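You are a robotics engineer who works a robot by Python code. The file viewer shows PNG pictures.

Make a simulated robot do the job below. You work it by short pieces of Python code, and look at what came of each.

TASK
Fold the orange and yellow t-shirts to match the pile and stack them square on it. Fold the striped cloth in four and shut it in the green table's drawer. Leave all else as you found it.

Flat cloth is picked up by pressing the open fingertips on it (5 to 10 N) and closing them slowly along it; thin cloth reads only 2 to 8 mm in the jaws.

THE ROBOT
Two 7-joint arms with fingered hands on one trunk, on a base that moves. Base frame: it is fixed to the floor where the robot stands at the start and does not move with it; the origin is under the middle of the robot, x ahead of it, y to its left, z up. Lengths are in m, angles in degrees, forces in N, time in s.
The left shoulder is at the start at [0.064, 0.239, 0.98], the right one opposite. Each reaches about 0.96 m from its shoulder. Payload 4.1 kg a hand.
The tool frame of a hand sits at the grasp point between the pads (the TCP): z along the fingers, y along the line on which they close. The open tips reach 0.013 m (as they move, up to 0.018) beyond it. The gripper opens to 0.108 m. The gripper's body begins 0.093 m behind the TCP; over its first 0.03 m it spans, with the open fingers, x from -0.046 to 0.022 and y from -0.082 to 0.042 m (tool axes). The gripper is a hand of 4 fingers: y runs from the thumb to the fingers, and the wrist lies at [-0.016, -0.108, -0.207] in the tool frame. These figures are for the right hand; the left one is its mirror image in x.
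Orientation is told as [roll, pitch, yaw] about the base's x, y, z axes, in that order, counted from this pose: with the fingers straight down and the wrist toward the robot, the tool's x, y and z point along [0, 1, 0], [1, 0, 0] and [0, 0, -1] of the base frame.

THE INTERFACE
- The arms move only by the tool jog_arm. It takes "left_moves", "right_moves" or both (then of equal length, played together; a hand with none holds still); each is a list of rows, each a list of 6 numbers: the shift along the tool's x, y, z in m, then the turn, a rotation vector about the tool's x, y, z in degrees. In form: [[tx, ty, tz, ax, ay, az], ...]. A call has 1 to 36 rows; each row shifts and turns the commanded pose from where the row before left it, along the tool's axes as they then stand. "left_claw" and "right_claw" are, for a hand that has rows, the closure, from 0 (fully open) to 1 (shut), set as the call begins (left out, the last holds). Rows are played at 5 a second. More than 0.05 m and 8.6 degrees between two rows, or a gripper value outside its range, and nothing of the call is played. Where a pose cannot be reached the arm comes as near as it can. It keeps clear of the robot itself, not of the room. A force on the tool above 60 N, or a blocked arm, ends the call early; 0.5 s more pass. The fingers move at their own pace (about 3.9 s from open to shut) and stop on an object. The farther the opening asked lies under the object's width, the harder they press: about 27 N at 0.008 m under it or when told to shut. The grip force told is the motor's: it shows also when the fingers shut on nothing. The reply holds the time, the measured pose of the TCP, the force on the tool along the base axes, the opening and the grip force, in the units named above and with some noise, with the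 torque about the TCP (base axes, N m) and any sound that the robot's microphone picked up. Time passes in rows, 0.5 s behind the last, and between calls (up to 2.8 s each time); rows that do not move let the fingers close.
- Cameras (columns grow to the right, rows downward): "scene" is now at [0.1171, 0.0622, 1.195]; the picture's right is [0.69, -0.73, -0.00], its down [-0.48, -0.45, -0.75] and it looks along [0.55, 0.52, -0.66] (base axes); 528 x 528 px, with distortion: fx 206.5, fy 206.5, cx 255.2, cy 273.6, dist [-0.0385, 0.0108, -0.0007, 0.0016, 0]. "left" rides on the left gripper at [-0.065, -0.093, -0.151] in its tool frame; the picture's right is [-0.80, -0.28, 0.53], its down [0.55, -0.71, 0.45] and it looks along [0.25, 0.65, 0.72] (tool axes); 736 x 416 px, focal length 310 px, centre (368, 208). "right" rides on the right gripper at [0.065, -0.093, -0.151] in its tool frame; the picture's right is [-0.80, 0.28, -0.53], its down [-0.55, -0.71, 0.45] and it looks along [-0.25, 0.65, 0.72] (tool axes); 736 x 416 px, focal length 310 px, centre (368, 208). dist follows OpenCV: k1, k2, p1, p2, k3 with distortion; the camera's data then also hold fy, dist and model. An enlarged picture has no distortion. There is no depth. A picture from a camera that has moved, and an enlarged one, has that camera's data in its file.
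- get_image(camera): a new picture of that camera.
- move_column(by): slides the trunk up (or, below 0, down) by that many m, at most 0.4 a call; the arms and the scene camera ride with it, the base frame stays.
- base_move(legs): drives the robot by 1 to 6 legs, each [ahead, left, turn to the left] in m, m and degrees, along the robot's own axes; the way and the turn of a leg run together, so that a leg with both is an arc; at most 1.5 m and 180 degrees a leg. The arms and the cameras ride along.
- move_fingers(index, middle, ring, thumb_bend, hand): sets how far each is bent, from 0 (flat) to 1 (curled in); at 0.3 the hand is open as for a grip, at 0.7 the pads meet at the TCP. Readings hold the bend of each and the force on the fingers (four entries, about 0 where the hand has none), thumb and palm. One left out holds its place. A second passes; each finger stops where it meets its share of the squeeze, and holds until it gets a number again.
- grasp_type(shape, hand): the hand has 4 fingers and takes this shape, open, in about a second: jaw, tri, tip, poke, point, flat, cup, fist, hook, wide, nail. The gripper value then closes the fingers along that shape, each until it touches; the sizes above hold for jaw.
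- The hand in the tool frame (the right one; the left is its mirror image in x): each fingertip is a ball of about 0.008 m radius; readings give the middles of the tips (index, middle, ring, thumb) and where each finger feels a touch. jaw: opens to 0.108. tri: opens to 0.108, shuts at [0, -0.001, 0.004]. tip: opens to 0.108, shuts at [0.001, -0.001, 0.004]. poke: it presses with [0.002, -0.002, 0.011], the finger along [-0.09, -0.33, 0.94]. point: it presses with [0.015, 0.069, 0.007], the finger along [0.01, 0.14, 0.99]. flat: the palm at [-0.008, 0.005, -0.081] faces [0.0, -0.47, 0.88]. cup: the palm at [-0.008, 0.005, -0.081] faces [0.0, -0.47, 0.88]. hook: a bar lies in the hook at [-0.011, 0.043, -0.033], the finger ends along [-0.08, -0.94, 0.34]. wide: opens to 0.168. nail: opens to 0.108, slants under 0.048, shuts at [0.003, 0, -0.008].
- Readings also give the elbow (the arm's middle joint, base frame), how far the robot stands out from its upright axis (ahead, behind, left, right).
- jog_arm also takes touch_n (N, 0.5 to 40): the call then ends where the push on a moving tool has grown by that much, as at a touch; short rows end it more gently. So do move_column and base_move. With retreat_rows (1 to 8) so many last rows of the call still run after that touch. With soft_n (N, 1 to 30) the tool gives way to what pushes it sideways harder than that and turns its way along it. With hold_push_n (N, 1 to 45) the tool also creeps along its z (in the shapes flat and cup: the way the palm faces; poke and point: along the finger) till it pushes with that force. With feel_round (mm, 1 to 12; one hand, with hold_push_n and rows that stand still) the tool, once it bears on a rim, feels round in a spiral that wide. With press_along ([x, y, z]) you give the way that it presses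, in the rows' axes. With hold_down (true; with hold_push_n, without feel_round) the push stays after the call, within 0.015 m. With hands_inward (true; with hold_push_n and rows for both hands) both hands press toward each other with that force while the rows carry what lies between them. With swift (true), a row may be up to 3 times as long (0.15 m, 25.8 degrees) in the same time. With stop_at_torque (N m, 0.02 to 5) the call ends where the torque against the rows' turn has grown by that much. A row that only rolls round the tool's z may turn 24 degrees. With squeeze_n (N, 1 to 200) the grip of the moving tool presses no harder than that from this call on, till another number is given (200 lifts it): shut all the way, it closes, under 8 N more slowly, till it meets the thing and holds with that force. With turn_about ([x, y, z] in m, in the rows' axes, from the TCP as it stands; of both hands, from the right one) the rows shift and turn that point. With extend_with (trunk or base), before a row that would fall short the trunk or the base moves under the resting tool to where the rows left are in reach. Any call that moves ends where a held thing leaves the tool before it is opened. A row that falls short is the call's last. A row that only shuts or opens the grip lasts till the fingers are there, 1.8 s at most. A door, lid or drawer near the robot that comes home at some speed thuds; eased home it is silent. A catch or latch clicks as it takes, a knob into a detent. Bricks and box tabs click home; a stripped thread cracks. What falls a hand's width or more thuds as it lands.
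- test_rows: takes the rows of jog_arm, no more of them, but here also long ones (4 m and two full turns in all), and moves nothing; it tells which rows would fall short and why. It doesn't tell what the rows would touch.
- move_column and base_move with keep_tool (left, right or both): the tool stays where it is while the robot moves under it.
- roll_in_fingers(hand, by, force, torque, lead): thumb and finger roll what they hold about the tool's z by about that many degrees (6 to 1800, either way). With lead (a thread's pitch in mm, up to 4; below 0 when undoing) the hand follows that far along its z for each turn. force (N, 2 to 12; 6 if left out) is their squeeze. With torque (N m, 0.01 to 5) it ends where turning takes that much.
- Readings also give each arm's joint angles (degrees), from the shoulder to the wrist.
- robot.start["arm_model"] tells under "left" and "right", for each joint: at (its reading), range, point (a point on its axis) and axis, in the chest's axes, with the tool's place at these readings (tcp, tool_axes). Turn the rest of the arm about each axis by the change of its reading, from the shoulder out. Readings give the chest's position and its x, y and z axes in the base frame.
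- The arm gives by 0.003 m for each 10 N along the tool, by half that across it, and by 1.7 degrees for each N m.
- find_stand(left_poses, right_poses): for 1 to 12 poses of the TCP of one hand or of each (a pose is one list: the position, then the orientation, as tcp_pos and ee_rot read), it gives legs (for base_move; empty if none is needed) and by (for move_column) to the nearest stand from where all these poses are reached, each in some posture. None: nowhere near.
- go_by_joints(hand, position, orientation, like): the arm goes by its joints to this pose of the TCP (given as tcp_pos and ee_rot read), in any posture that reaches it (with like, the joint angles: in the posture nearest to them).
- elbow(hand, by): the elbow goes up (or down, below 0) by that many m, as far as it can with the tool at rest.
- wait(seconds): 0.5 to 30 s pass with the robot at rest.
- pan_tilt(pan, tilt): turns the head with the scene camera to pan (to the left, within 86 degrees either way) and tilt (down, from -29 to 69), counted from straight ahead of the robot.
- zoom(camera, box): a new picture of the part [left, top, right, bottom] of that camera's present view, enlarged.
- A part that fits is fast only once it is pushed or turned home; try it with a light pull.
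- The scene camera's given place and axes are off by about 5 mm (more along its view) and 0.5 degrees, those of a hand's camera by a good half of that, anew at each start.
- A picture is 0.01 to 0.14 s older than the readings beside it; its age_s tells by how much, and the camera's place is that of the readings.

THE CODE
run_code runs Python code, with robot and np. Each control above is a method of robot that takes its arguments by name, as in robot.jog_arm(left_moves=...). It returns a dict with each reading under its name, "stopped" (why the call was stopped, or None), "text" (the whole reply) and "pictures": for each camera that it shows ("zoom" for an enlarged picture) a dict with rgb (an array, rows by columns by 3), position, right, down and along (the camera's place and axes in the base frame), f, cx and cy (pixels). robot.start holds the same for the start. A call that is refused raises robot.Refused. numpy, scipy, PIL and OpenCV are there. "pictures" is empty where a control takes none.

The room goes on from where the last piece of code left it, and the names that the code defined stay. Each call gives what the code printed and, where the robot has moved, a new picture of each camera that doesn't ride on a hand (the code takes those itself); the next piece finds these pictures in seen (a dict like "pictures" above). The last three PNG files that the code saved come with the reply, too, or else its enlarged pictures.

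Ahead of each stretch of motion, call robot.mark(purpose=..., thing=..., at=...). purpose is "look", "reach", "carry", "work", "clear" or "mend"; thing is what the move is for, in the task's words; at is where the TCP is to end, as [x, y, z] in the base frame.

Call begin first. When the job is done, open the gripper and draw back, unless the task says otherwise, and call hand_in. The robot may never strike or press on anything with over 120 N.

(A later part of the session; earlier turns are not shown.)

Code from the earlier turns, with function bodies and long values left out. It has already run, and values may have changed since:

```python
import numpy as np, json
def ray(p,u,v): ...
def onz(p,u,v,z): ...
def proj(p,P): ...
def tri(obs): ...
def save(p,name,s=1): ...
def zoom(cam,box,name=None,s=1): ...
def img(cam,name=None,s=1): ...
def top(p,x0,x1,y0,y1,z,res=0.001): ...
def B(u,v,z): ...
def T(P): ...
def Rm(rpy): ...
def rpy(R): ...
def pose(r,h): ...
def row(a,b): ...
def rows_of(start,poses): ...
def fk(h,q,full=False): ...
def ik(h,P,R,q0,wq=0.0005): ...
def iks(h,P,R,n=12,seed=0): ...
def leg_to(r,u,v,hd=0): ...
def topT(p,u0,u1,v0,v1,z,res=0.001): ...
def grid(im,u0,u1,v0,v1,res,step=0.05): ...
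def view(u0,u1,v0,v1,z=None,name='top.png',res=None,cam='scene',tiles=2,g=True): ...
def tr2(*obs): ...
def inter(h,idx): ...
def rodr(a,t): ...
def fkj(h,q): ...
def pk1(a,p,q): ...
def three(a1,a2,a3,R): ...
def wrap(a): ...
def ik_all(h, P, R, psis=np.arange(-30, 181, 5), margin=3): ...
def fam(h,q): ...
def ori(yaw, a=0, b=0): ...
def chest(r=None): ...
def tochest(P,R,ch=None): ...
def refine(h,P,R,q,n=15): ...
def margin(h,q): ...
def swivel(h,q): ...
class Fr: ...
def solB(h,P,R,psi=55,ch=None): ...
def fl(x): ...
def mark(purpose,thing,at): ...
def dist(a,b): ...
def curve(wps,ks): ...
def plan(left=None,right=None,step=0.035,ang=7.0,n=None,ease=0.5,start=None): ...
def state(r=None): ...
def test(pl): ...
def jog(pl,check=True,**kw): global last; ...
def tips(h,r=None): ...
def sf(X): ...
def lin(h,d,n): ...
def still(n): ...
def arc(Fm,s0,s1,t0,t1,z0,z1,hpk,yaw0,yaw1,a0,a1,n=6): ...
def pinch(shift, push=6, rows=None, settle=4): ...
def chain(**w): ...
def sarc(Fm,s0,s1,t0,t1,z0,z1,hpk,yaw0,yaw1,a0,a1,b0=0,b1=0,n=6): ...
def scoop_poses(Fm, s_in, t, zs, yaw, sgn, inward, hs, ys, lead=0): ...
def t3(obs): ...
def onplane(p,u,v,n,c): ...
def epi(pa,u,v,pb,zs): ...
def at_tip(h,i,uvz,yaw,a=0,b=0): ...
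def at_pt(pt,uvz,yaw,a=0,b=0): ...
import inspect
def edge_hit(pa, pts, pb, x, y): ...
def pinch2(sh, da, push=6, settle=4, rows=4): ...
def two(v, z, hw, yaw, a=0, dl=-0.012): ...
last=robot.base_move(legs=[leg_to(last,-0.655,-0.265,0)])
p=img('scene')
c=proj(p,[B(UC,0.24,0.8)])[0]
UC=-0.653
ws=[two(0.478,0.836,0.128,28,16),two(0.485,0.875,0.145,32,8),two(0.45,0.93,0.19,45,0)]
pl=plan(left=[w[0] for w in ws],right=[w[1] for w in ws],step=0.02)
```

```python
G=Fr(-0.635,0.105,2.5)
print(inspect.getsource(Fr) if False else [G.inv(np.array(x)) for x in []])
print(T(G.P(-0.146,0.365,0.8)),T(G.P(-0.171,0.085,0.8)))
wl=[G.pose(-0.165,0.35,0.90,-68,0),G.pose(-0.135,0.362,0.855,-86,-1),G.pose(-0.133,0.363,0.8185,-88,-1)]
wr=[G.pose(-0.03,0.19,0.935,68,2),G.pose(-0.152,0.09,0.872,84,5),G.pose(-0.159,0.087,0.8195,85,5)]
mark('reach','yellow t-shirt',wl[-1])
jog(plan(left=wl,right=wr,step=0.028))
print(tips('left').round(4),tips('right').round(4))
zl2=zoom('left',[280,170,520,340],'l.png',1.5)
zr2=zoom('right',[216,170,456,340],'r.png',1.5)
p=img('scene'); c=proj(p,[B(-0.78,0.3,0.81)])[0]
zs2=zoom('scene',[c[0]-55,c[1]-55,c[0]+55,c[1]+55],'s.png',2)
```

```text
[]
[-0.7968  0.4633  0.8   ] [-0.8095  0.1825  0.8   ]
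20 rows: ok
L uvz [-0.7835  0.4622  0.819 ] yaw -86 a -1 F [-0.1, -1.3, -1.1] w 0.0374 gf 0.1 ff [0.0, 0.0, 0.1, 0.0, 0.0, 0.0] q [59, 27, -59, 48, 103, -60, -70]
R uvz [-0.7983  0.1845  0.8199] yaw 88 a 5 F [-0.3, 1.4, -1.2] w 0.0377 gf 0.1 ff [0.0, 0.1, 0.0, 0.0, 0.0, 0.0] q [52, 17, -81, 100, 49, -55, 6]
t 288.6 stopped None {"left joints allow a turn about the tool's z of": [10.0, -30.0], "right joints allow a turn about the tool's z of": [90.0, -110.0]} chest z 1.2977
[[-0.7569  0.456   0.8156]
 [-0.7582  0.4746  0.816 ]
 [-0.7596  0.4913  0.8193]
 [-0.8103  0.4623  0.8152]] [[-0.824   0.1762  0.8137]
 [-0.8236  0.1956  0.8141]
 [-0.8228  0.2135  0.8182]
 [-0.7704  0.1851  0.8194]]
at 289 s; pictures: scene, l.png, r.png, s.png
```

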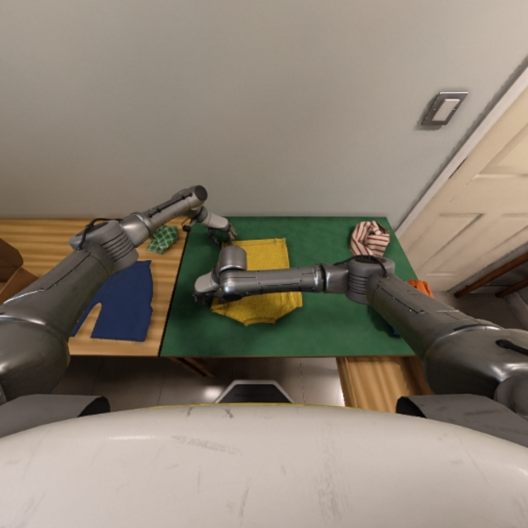

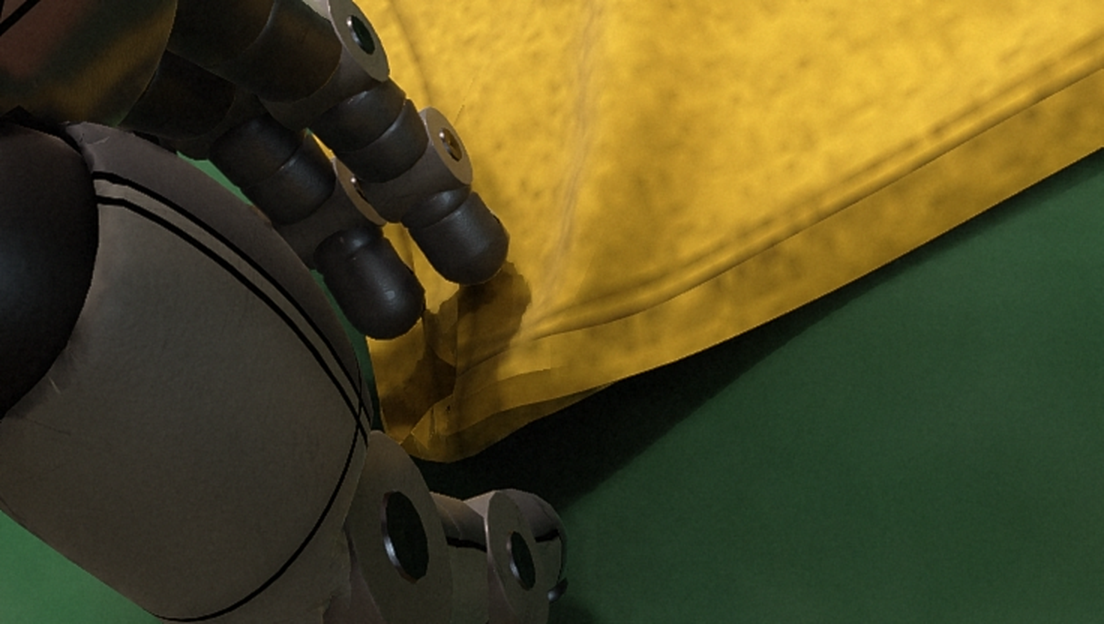

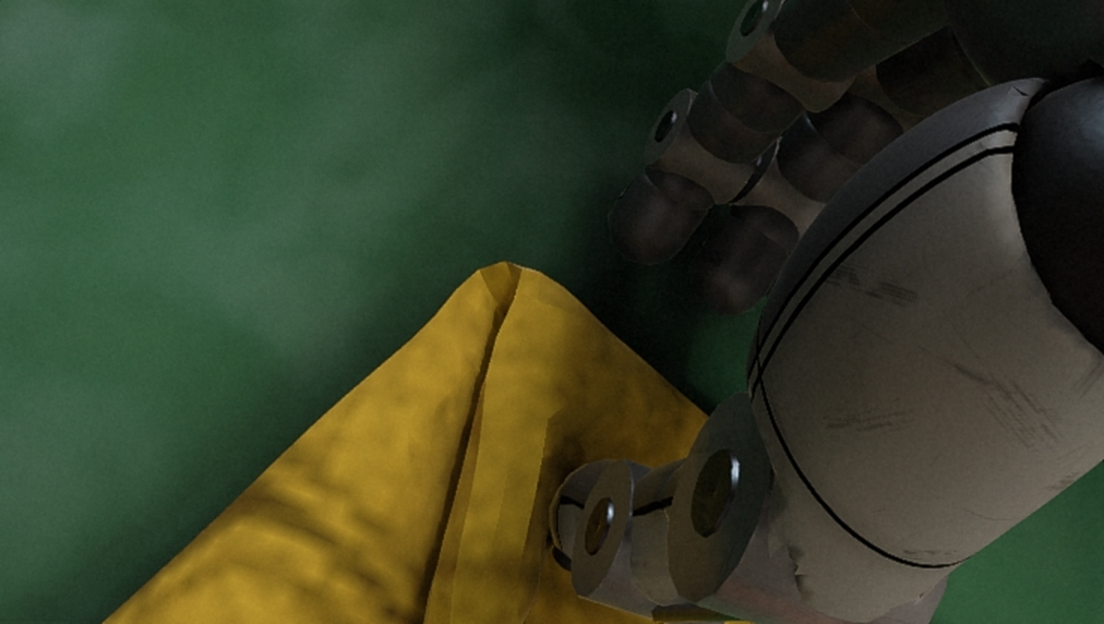

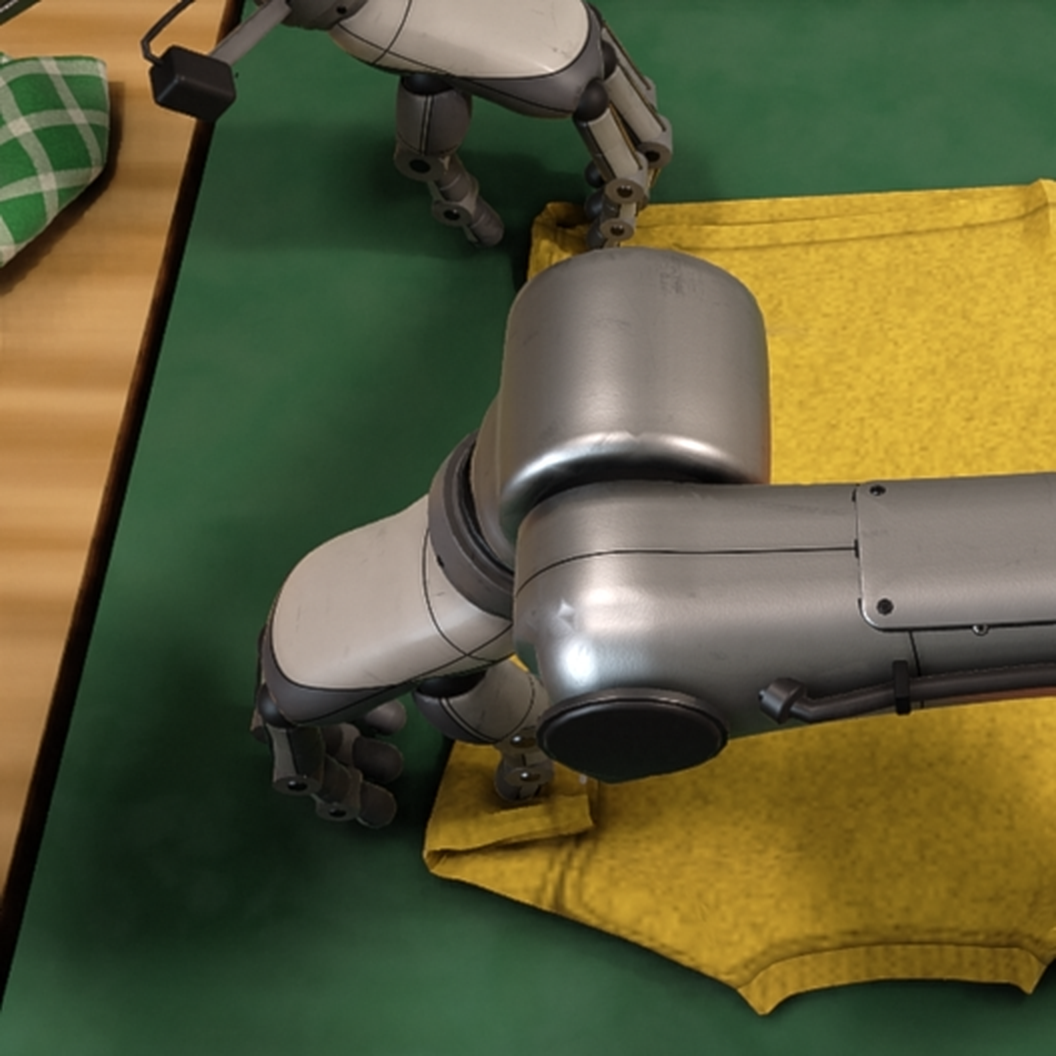

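```python
def foldL():
    sl=G.inv(pose(last,'left')[0]) if False else None
wl=arc(G,-0.120,-0.054,0.363,0.363,0.8135,0.831,0.027,-88,-84,-1,24)
wr=arc(G,-0.147,-0.030,0.087,0.087,0.8135,0.838,0.046,85,85,5,-24)
chain(left=wl,right=wr)
pinch({'left':0.013,'right':-0.012},push=6)
print(tips('left').round(4),tips('right').round(4))
zl2=zoom('left',[280,170,520,340],'l.png',1.5)
zr2=zoom('right',[216,170,456,340],'r.png',1.5)
p=img('scene'); c=proj(p,[B(-0.78,0.46,0.81)])[0]
zs2=zoom('scene',[c[0]-15,c[1]-15,c[0]+15,c[1]+15],'s.png',2)
```

```text
6 rows: ok
L uvz [-0.7819  0.4628  0.8131] yaw -86 a -1 F [0.1, -2.4, 9.3] w 0.0358 gf 0.0 ff [0.0, 0.0, 0.0, 0.1, 1.8, 0.0] q [59, 26, -58, 45, 103, -60, -72]
R uvz [-0.7982  0.1847  0.8145] yaw 88 a 5 F [-0.6, 1.4, 5.1] w 0.0374 gf 0.0 ff [2.6, 2.2, 0.0, 0.0, 0.0, 0.1] q [51, 17, -81, 99, 49, -54, 5]
t 290.1 stopped None {'left_mean force': [0.11, -1.44, 3.35], 'left_touch': [None, None, None, [-0.0022, -0.0302, 0.013]], 'right_mean force': [-0.67, 1.46, 3.66], 'right_touch': [[0.0123, 0.0261, 0.0131], [-0.0139, 0.0241, 0.013], None, None], "left joints allow a turn about the tool's z of": [0.0, -30.0], "right joints allow a turn about the tool's z of": [90.0, -110.0]} chest z 1.2978
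L uvz [-0.769   0.4632  0.8133] yaw -86 a -1 F [0.6, -0.4, 6.0] w 0.0 gf 27.1 ff [0.1, 0.1, 0.0, 0.1, 0.1, 0.0] q [60, 25, -58, 45, 102, -60, -71]
R uvz [-0.7849  0.1843  0.8147] yaw 88 a 5 F [-0.5, 3.1, 3.8] w 0.0 gf 27.1 ff [0.0, 0.1, 0.1, 0.0, 0.0, 0.0] q [51, 18, -81, 101, 49, -54, 5]
t 292.6 stopped None {'left_mean force': [0.8, -0.38, 6.21], 'right_mean force': [-1.34, 3.55, 5.57], "left joints allow a turn about the tool's z of": [0.0, -30.0], "right joints allow a turn about the tool's z of": [90.0, -130.0]} chest z 1.2977
[[-0.7639  0.4536  0.8078]
 [-0.7703  0.4764  0.8109]
 [-0.7716  0.4904  0.8135]
 [-0.7761  0.4623  0.8096]] [[-0.79    0.1749  0.81  ]
 [-0.7868  0.1943  0.8091]
 [-0.7833  0.211   0.8141]
 [-0.7768  0.1826  0.8119]]
at 293 s; pictures: scene, l.png, r.png, s.png
```

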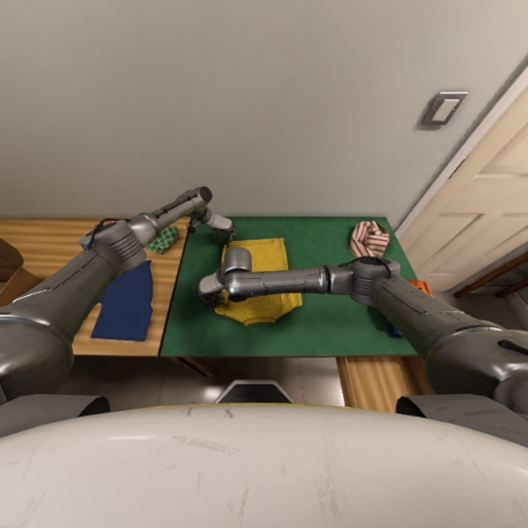

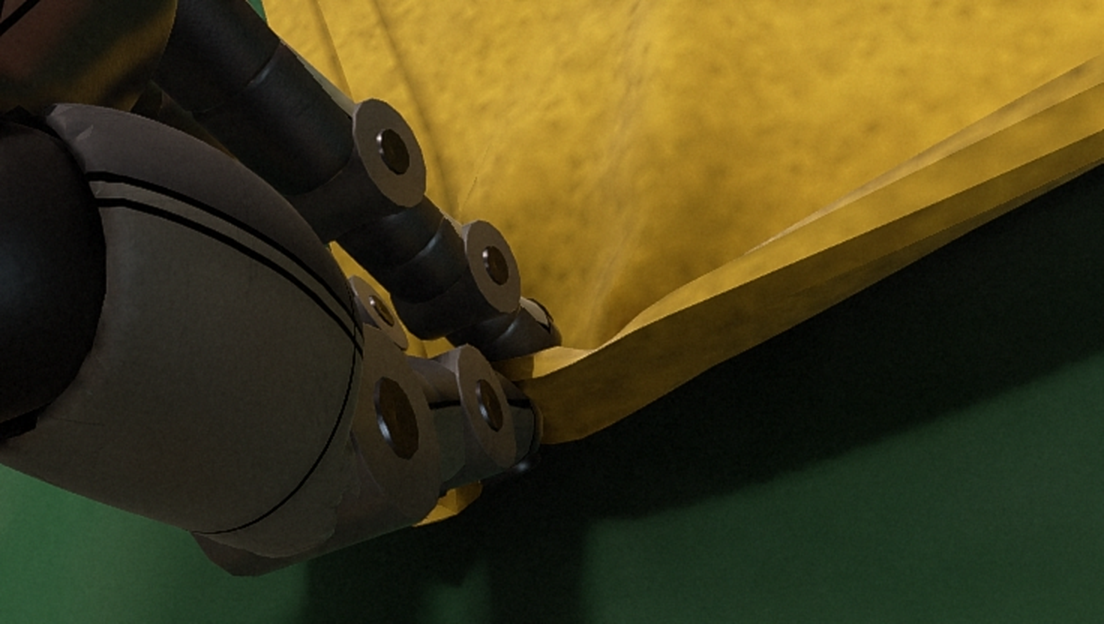

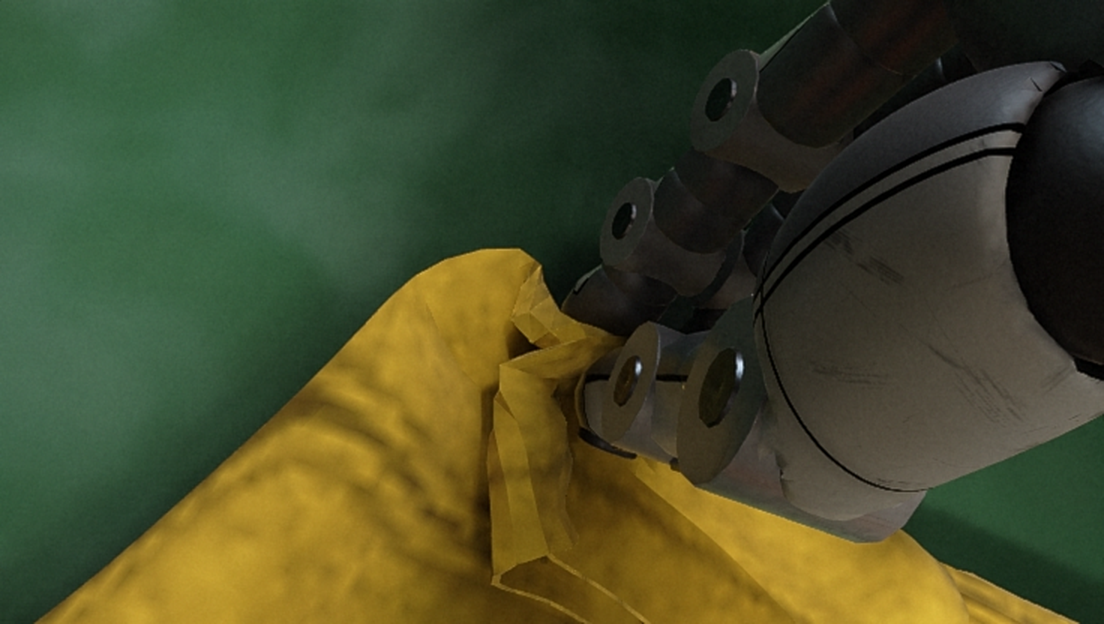

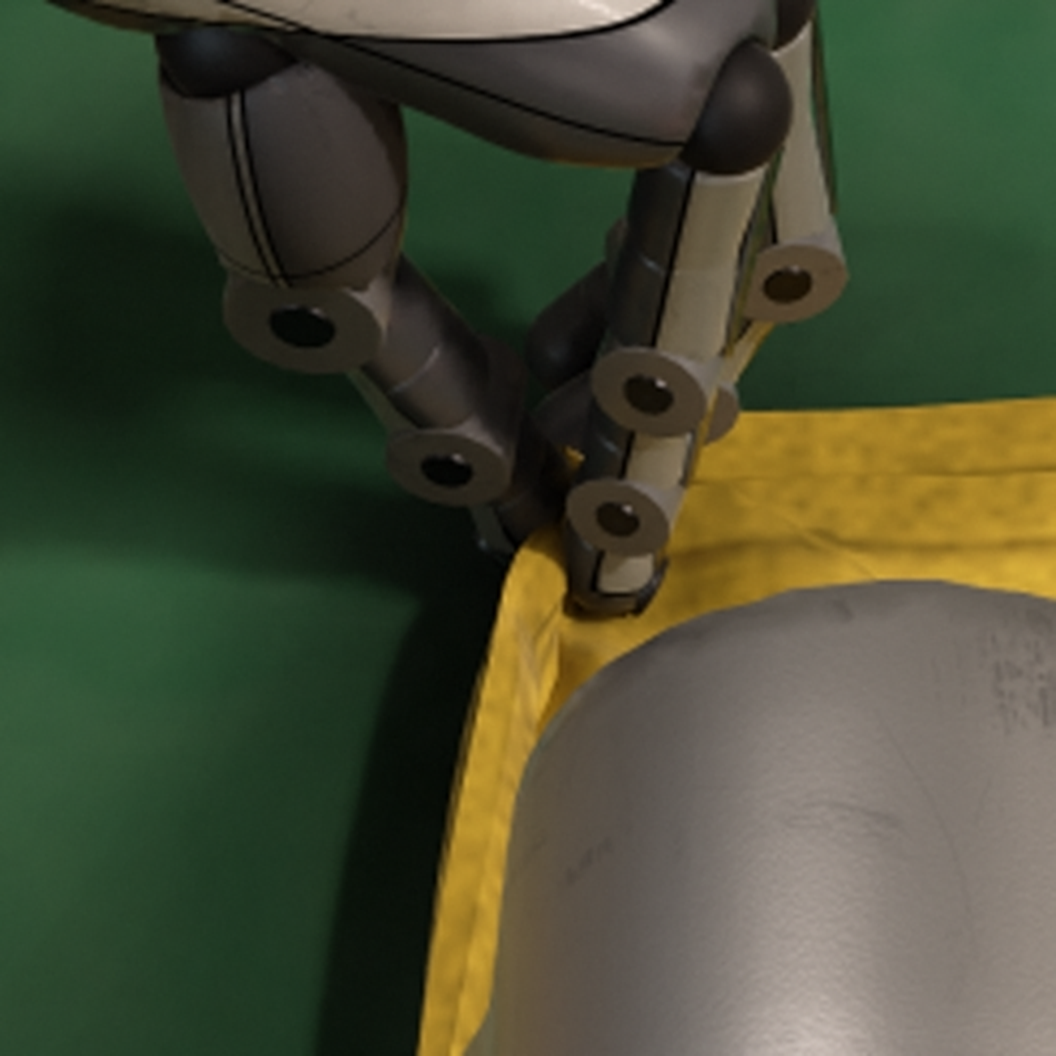

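```python
wl=sarc(G,-0.119,-0.052,0.363,0.364,0.8135,0.831,0.021,-88,-84,-1,24)
wr=sarc(G,-0.146,-0.028,0.086,0.086,0.8145,0.838,0.036,85,85,5,-24)
mark('work','yellow t-shirt',wl[-1])
jog(plan(left=wl,right=wr,step=0.012,ang=3.5))
zl2=img('left','l.png',1.5);zr2=img('right','r.png',1.5)
view(-0.90,-0.40,0.03,0.53)
```

```text
14 rows: ok
L uvz [-0.7011  0.4688  0.8275] yaw -82 a 24 F [-0.1, -0.5, -0.3] w 0.0 gf 27.6 ff [0.1, 0.0, 0.1, 0.1, 0.0, 0.0] q [71, 8, -73, 31, 87, -64, -49]
R uvz [-0.6659  0.1898  0.8356] yaw 87 a -24 F [-1.5, 1.0, 1.1] w 0.0 gf 26.7 ff [0.0, 0.1, 0.0, 0.1, 0.0, 0.0] q [43, 45, -79, 113, 74, -18, -27]
t 296.9 stopped None {"left joints allow a turn about the tool's z of": [0.0, -120.0], "right joints allow a turn about the tool's z of": [110.0, 0.0]} chest z 1.2977
at 299 s; pictures: scene, l.png, r.png, top.png
```

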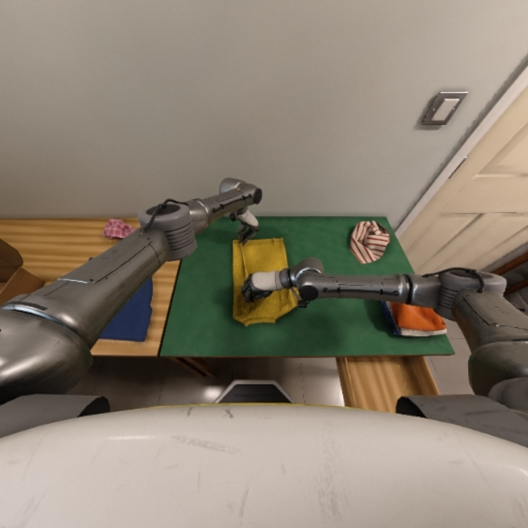

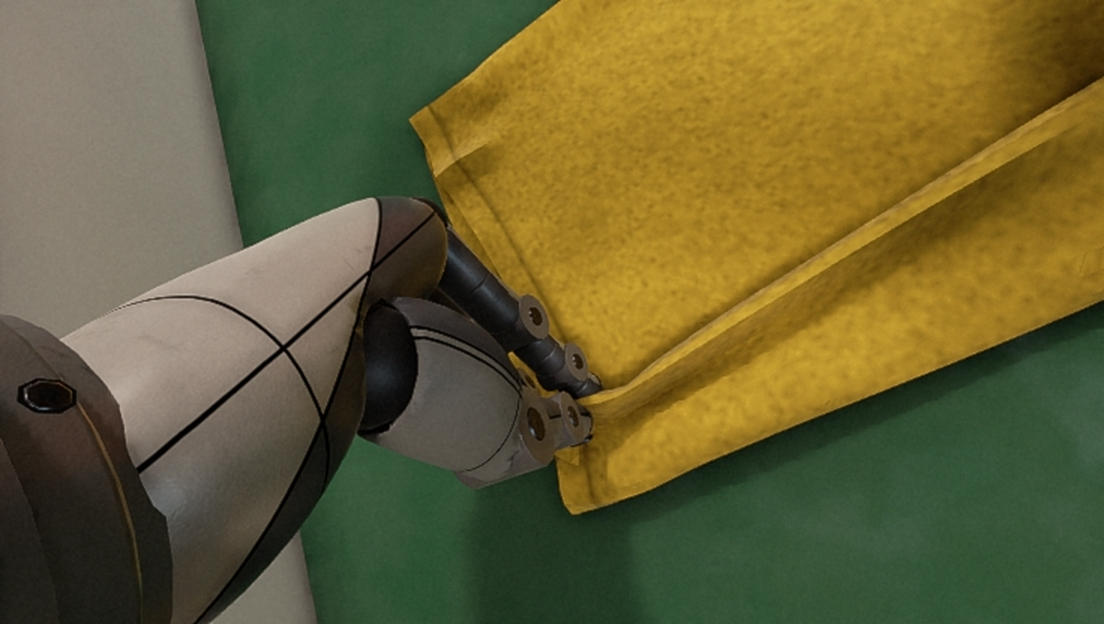

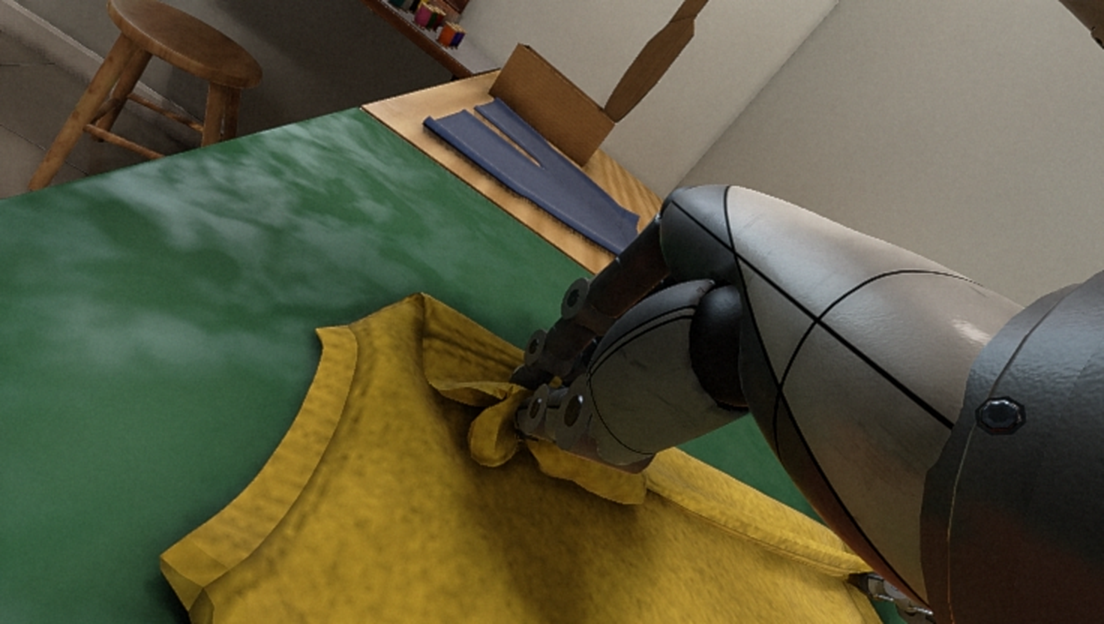

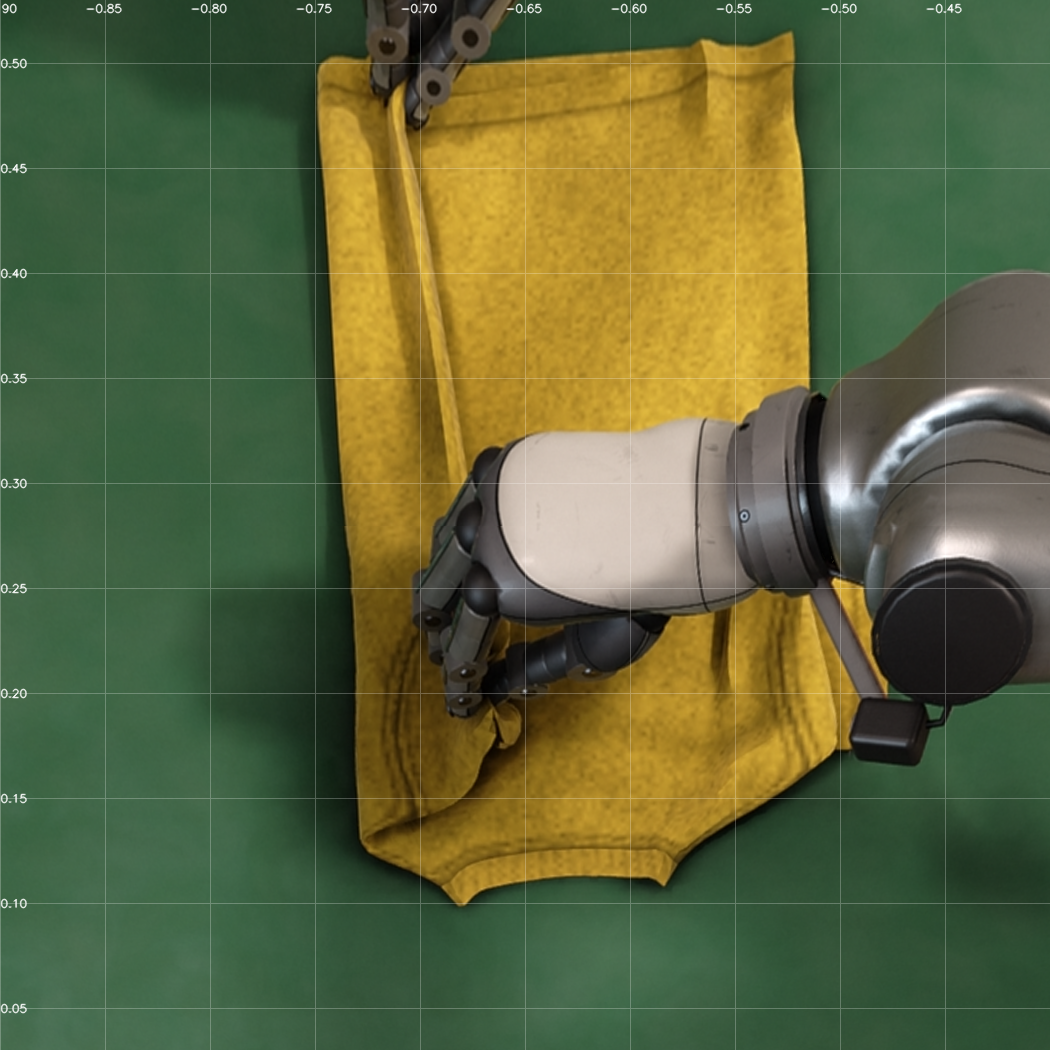

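```python
wl=[G.pose(-0.034,0.364,0.830,-82,20)];wr=[G.pose(-0.002,0.086,0.838,85,-24)]
mark('work','yellow t-shirt',wl[-1])
jog(plan(left=wl,right=wr,n=4))
wl=[G.pose(-0.012,0.362,0.832,-80,14),G.pose(0.010,0.355,0.838,-78,8),G.pose(0.005,0.33,0.885,-75,2),G.pose(-0.05,0.28,0.92,-72,0)]
wr=[G.pose(0.020,0.086,0.840,85,-18),G.pose(0.045,0.088,0.845,85,-10),G.pose(0.10,0.12,0.885,82,-3),G.pose(0.215,0.24,0.91,75,0)]
pl=plan(left=wl,right=wr,step=0.022)
mark('clear','yellow t-shirt',wl[-1])
jog({k:still(3)+v for k,v in pl.items()},left_claw=0.66,right_claw=0.66)
zl2=img('left','l.png',1.5);zr2=img('right','r.png',1.5)
view(-0.90,-0.40,0.03,0.53)
```

```text
4 rows: ok
L uvz [-0.687   0.4644  0.83  ] yaw -80 a 20 F [-0.7, 0.0, -0.4] w 0.0 gf 26.9 ff [0.0, 0.0, 0.0, 0.0, 0.0, 0.0] q [69, 12, -72, 41, 86, -62, -42]
R uvz [-0.6405  0.1905  0.8385] yaw 87 a -24 F [-1.1, 0.4, 1.0] w 0.0 gf 26.6 ff [0.0, 0.0, 0.0, 0.0, 0.0, 0.0] q [44, 48, -80, 114, 84, -16, -36]
t 301.0 stopped None {"left joints allow a turn about the tool's z of": [0.0, -120.0], "right joints allow a turn about the tool's z of": [0.0, 0.0]} chest z 1.2977
19 rows: ok
L uvz [-0.6971  0.383   0.9196] yaw -70 a 0 F [0.4, -0.1, 0.2] w 0.0367 gf 0.2 ff [0.1, 0.1, 0.0, 0.1, 0.0, 0.0] q [59, 41, -69, 97, 73, -47, -6]
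R uvz [-0.4319  0.3538  0.91  ] yaw 78 a -0 F [-0.6, 0.7, -0.9] w 0.0362 gf 0.1 ff [0.0, 0.0, 0.0, 0.0, 0.0, 0.1] q [59, 60, -73, 98, 102, -44, -41]
t 307.0 stopped None {"left joints allow a turn about the tool's z of": [160.0, -120.0], "right joints allow a turn about the tool's z of": [180.0, -150.0]} chest z 1.2975
at 307 s; pictures: scene, l.png, r.png, top.png
```

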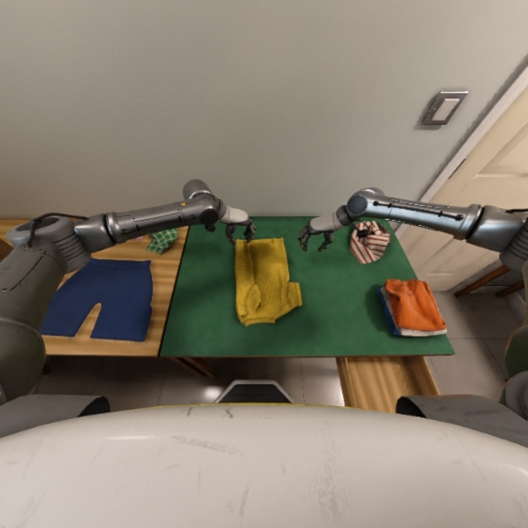

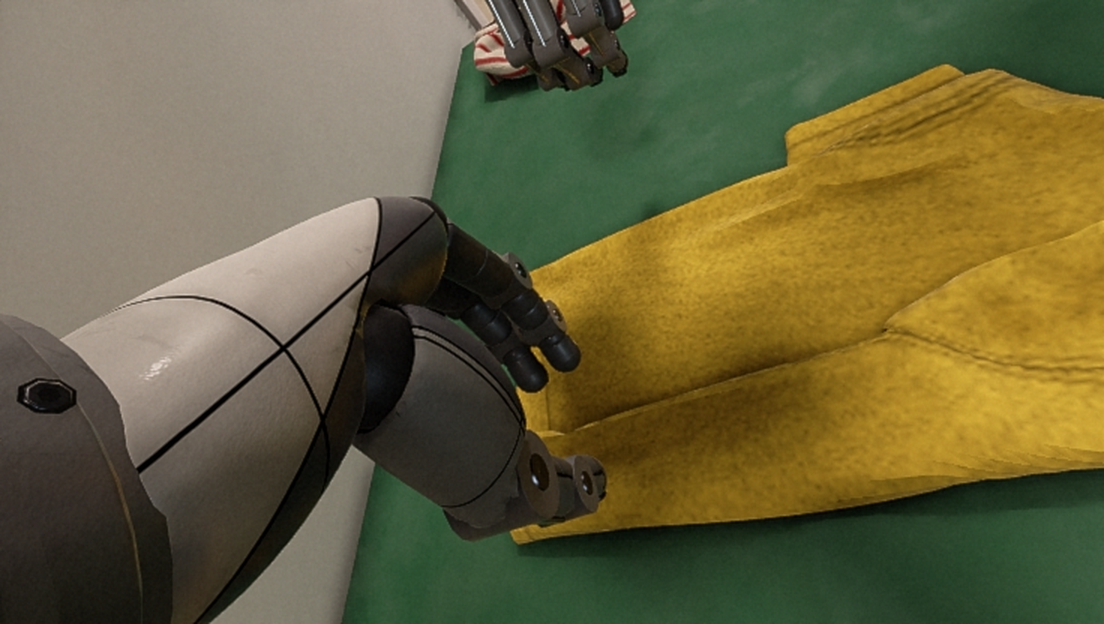

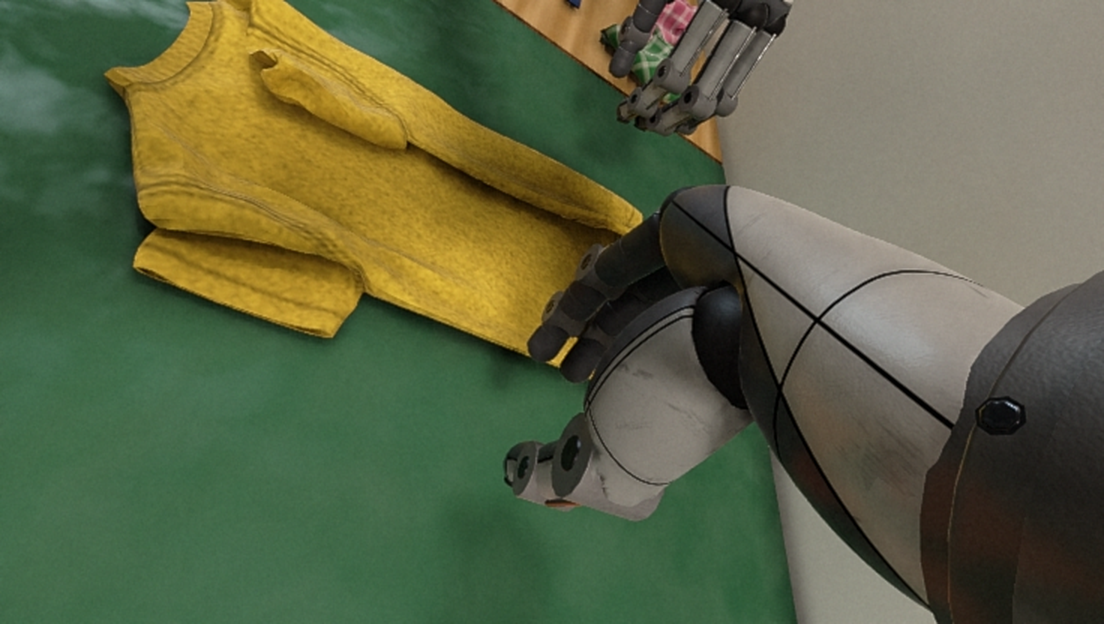

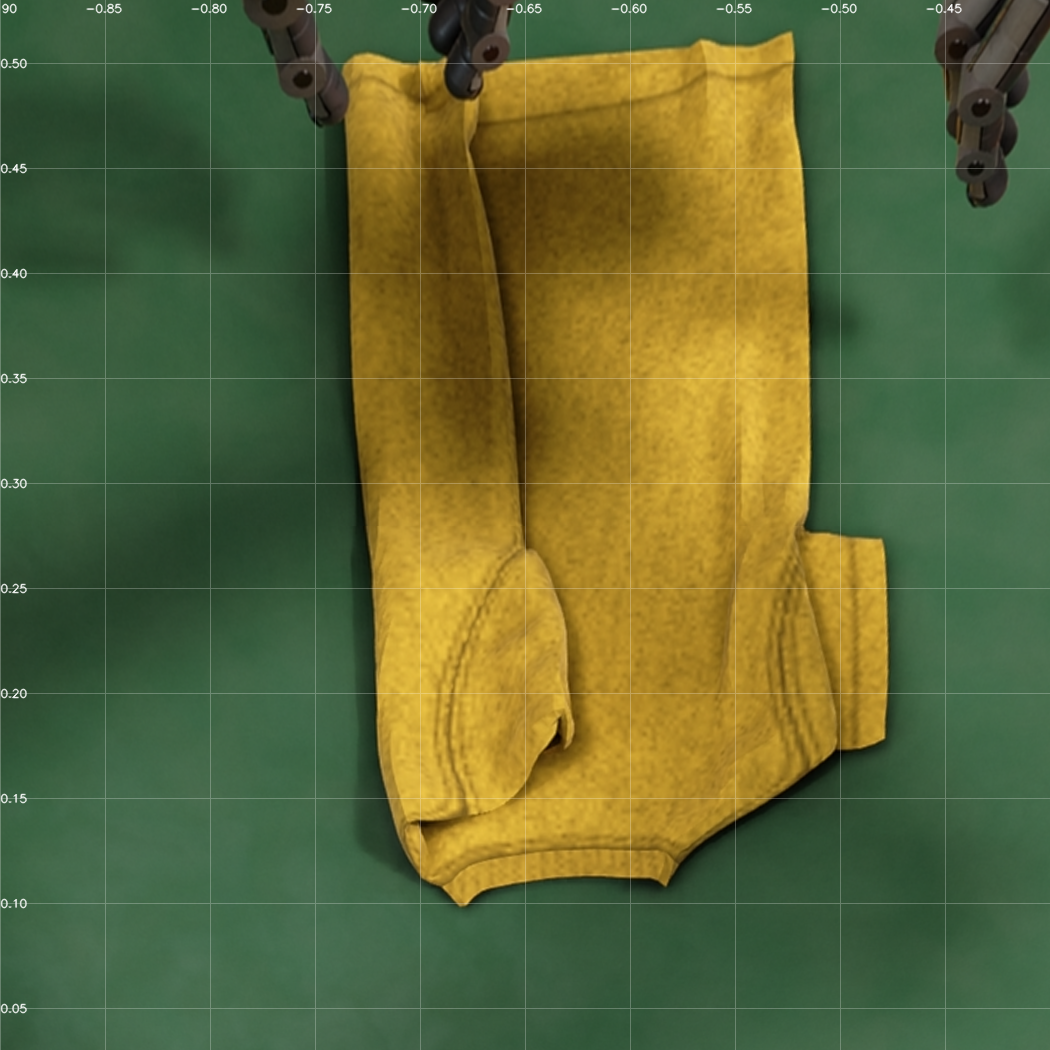

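```python
wl=[G.pose(0.0,0.16,0.925,-78,2),G.pose(0.132,0.097,0.872,-84,4),G.pose(0.141,0.095,0.8205,-85,4)]
wr=[G.pose(0.185,0.34,0.895,78,0),G.pose(0.121,0.371,0.856,80,-1),G.pose(0.116,0.372,0.8185,80,-1)]
fl_=sarc(G,0.124,0.012,0.095,0.095,0.8145,0.840,0.035,-85,-85,4,-24)
fr_=sarc(G,0.102,0.034,0.373,0.373,0.8135,0.831,0.021,80,76,-1,20)
if chain(left=wl+fl_,right=wr+fr_):
    mark('reach','yellow t-shirt',wr[-1])
    jog(plan(left=wl,right=wr,step=0.026),left_claw=0.5)
    print(tips('left').round(4),tips('right').round(4))
    zl2=zoom('left',[280,150,560,360],'l.png',1.5)
    zr2=zoom('right',[216,170,456,340],'r.png',1.5)
    p=img('scene'); c=proj(p,[B(-0.52,0.3,0.81)])[0]
    zs2=zoom('scene',[c[0]-55,c[1]-55,c[0]+55,c[1]+55],'s.png',2)
```

```text
9 rows: right hand would fall short: row 9 (row 9: the arm is stretched; short by 0.013 m and 3.0 degrees; the last pose is in reach with the trunk moved by -0.05 m; with extend_with the robot looks for a place from which the rows are in reach)
at 307 s; pictures: scene
```

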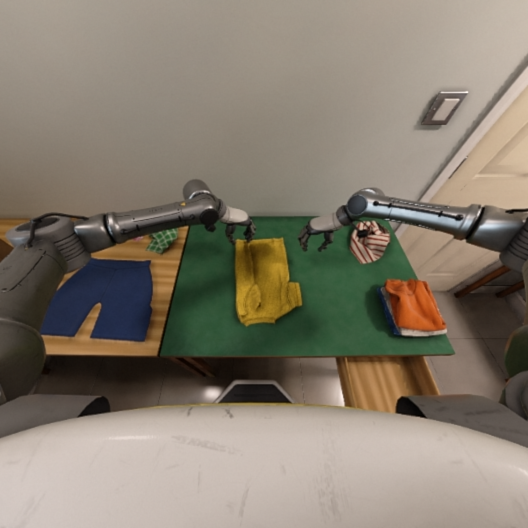

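```python
fr_=sarc(G,0.102,0.034,0.373,0.373,0.8135,0.831,0.021,80,72,-1,18,0,-10)
if chain(left=wl+fl_,right=wr+fr_):
    mark('reach','yellow t-shirt',wr[-1])
    jog(plan(left=wl,right=wr,step=0.026),left_claw=0.5)
    print(tips('left').round(4),tips('right').round(4))
    zl2=zoom('left',[280,150,560,360],'l.png',1.5)
    zr2=zoom('right',[216,170,456,340],'r.png',1.5)
    p=img('scene'); c=proj(p,[B(-0.52,0.3,0.81)])[0]
    zs2=zoom('scene',[c[0]-55,c[1]-55,c[0]+55,c[1]+55],'s.png',2)
```

```text
9 rows: ok
15 rows: ok
L uvz [-0.4966  0.2066  0.8205] yaw -82 a 4 F [0.9, -0.5, 0.0] w 0.0523 gf 0.0 ff [0.0, 0.0, 0.0, 0.0, 0.0, 0.0] q [54, 17, -82, 98, 46, -52, 13]
R uvz [-0.535   0.4852  0.8165] yaw 82 a -1 F [-0.9, 1.4, -0.2] w 0.0362 gf 0.0 ff [0.0, 0.0, 0.0, 0.1, 0.1, 0.1] q [66, 17, -62, 27, 111, -60, -79]
t 310.6 stopped None {"left joints allow a turn about the tool's z of": [80.0, -90.0], "right joints allow a turn about the tool's z of": [20.0, 0.0]} chest z 1.2977
[[-0.4617  0.2033  0.8132]
 [-0.4647  0.2213  0.8137]
 [-0.4656  0.2392  0.8184]
 [-0.5314  0.2054  0.8201]] [[-0.5624  0.4798  0.8132]
 [-0.5601  0.4985  0.8126]
 [-0.5573  0.5151  0.8168]
 [-0.5084  0.4838  0.8127]]
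at 311 s; pictures: scene, l.png, r.png, s.png
```

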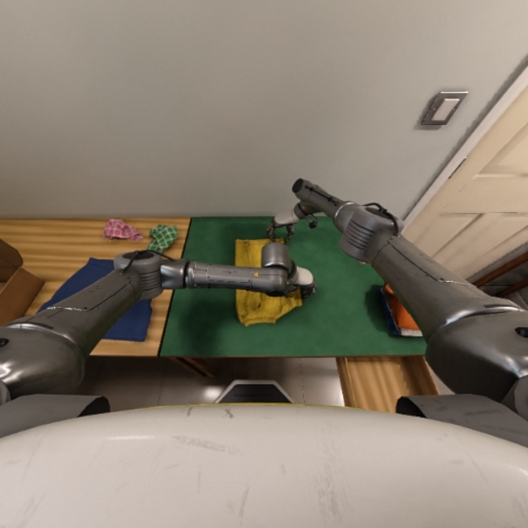

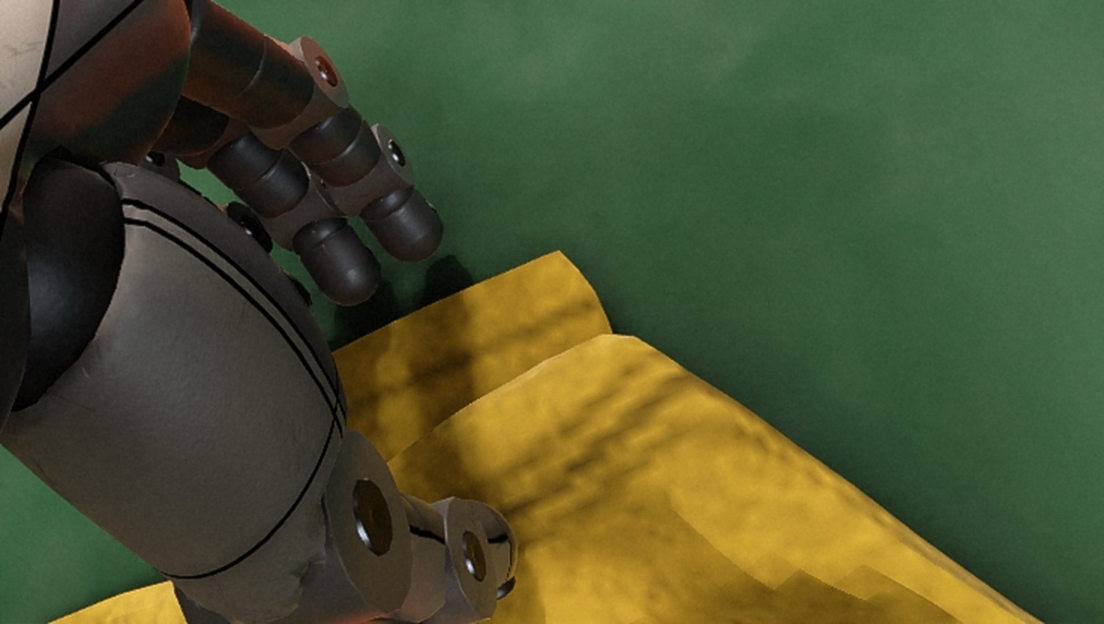

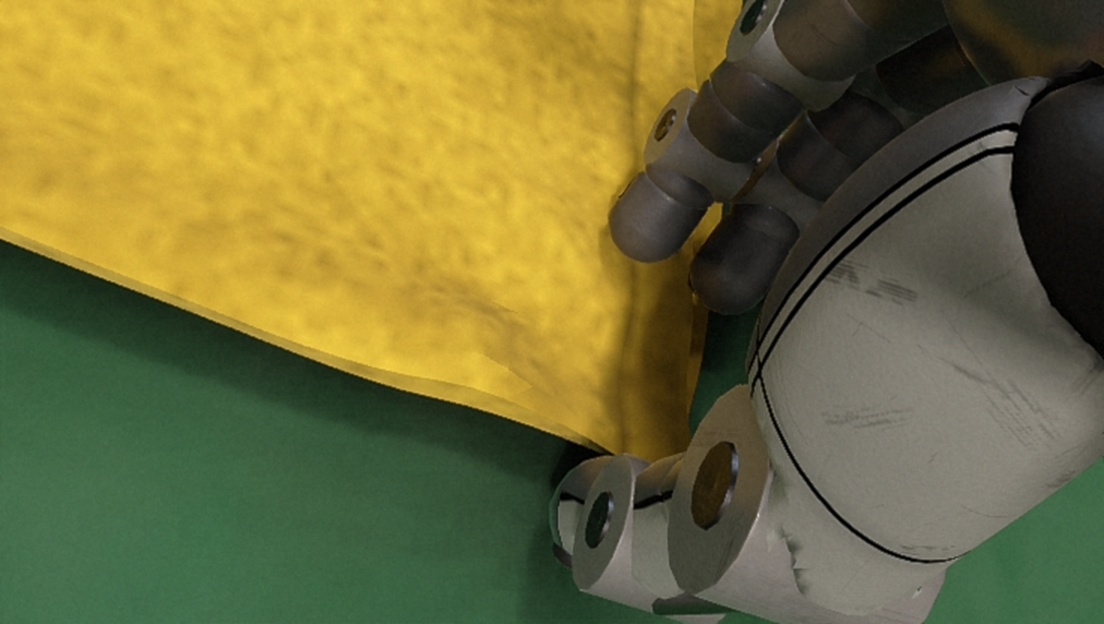

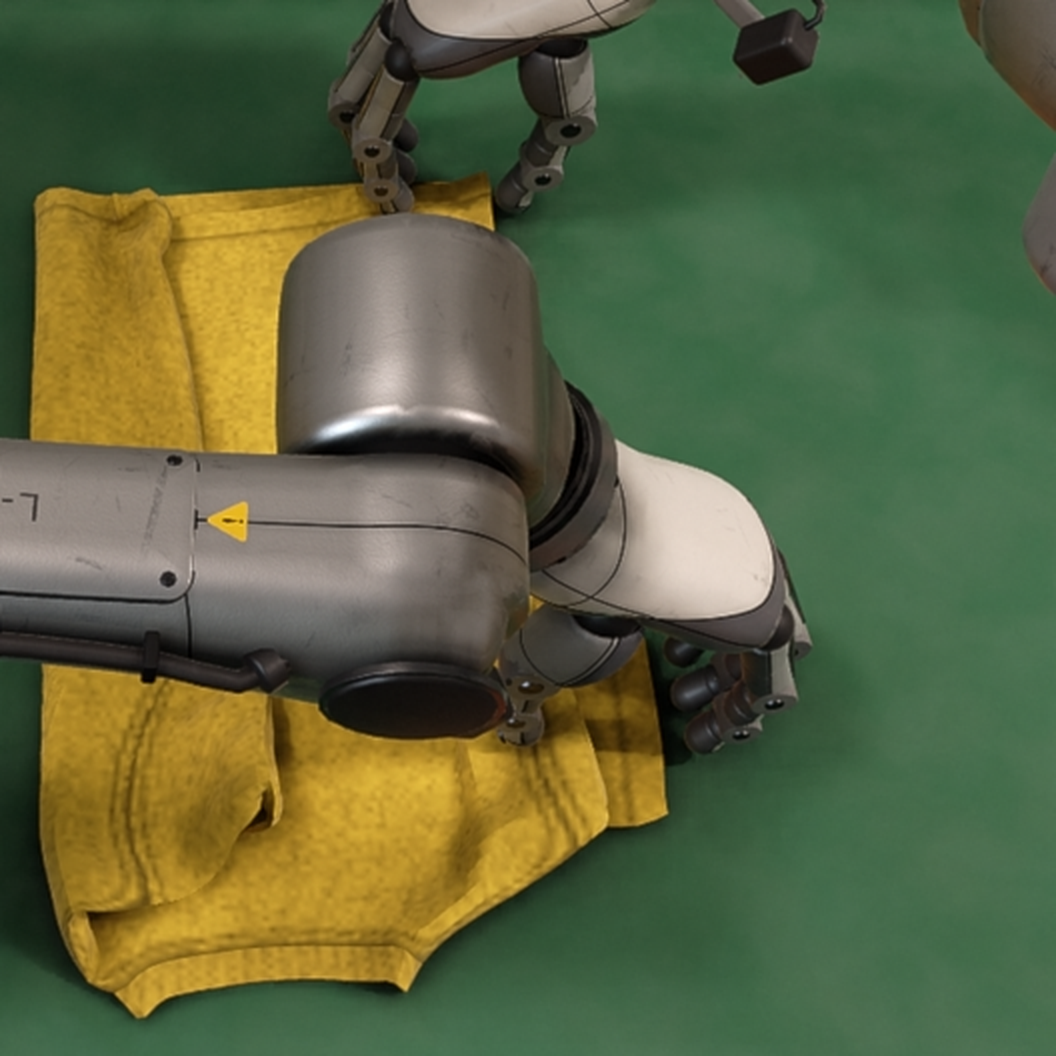

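```python
jog(plan(right=[G.pose(0.116,0.370,0.821,80,-1),G.pose(0.116,0.365,0.818,80,-1)],n=3))
pinch({'left':-0.017,'right':0.015},push=6)
print(tips('left').round(4),tips('right').round(4))
zl2=zoom('left',[280,150,560,360],'l.png',1.5)
zr2=zoom('right',[216,170,456,340],'r.png',1.5)
view(-0.90,-0.40,0.03,0.53)
```

```text
3 rows: ok
L uvz [-0.497   0.2069  0.8207] yaw -82 a 4 F [0.8, -0.2, -0.2] w 0.0523 gf 0.1 ff [0.0, 0.1, 0.0, 0.1, 0.0, 0.1] q [53, 17, -82, 98, 46, -52, 13]
R uvz [-0.5338  0.4728  0.8204] yaw 82 a -1 F [-1.2, 2.2, -1.7] w 0.0362 gf 0.1 ff [0.0, 0.0, 0.0, 0.1, 0.0, 0.1] q [64, 25, -67, 43, 110, -56, -70]
t 312.5 stopped None {"right joints allow a turn about the tool's z of": [20.0, 0.0]} chest z 1.2977
L uvz [-0.4973  0.2067  0.8142] yaw -82 a 4 F [-0.3, -0.6, 5.5] w 0.0523 gf 0.2 ff [4.5, 0.6, 0.0, 0.0, 0.1, 0.0] q [53, 17, -82, 97, 46, -51, 12]
R uvz [-0.5348  0.4726  0.8137] yaw 82 a -1 F [0.0, 0.3, 7.5] w 0.0365 gf 0.0 ff [0.0, 0.0, 0.1, 0.0, 3.7, 0.0] q [63, 23, -66, 40, 110, -56, -72]
t 313.8 stopped None {'left_mean force': [0.7, -0.78, 1.89], 'left_touch': [[-0.0134, 0.0357, 0.0121], [0.0124, 0.0329, 0.0125], None, None], 'right_mean force': [-0.22, 1.04, 2.48], 'right_touch': [None, None, None, [0.0012, -0.0296, 0.0125]], "left joints allow a turn about the tool's z of": [90.0, -90.0], "right joints allow a turn about the tool's z of": [20.0, 0.0]} chest z 1.2979
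L uvz [-0.5146  0.2046  0.8141] yaw -82 a 4 F [1.0, 1.7, 5.4] w 0.0 gf 26.9 ff [0.1, 0.0, 0.1, 0.0, 0.0, 0.0] q [52, 19, -82, 99, 46, -51, 12]
R uvz [-0.5497  0.4744  0.8147] yaw 82 a -1 F [1.9, 2.6, 5.9] w 0.0 gf 27.0 ff [0.0, 0.0, 0.0, 0.1, 0.0, 0.0] q [64, 21, -66, 39, 109, -56, -71]
t 316.7 stopped None {'left_mean force': [2.89, 1.39, 6.16], 'right_mean force': [1.57, 2.56, 6.06], "left joints allow a turn about the tool's z of": [120.0, -100.0], "right joints allow a turn about the tool's z of": [20.0, 0.0]} chest z 1.2977
[[-0.51    0.195   0.8101]
 [-0.5109  0.213   0.809 ]
 [-0.5171  0.2315  0.8139]
 [-0.5274  0.2032  0.8117]] [[-0.5491  0.4665  0.8113]
 [-0.5526  0.4833  0.8093]
 [-0.5471  0.501   0.8142]
 [-0.5419  0.4728  0.8105]]
at 318 s; pictures: scene, l.png, r.png, top.png
```

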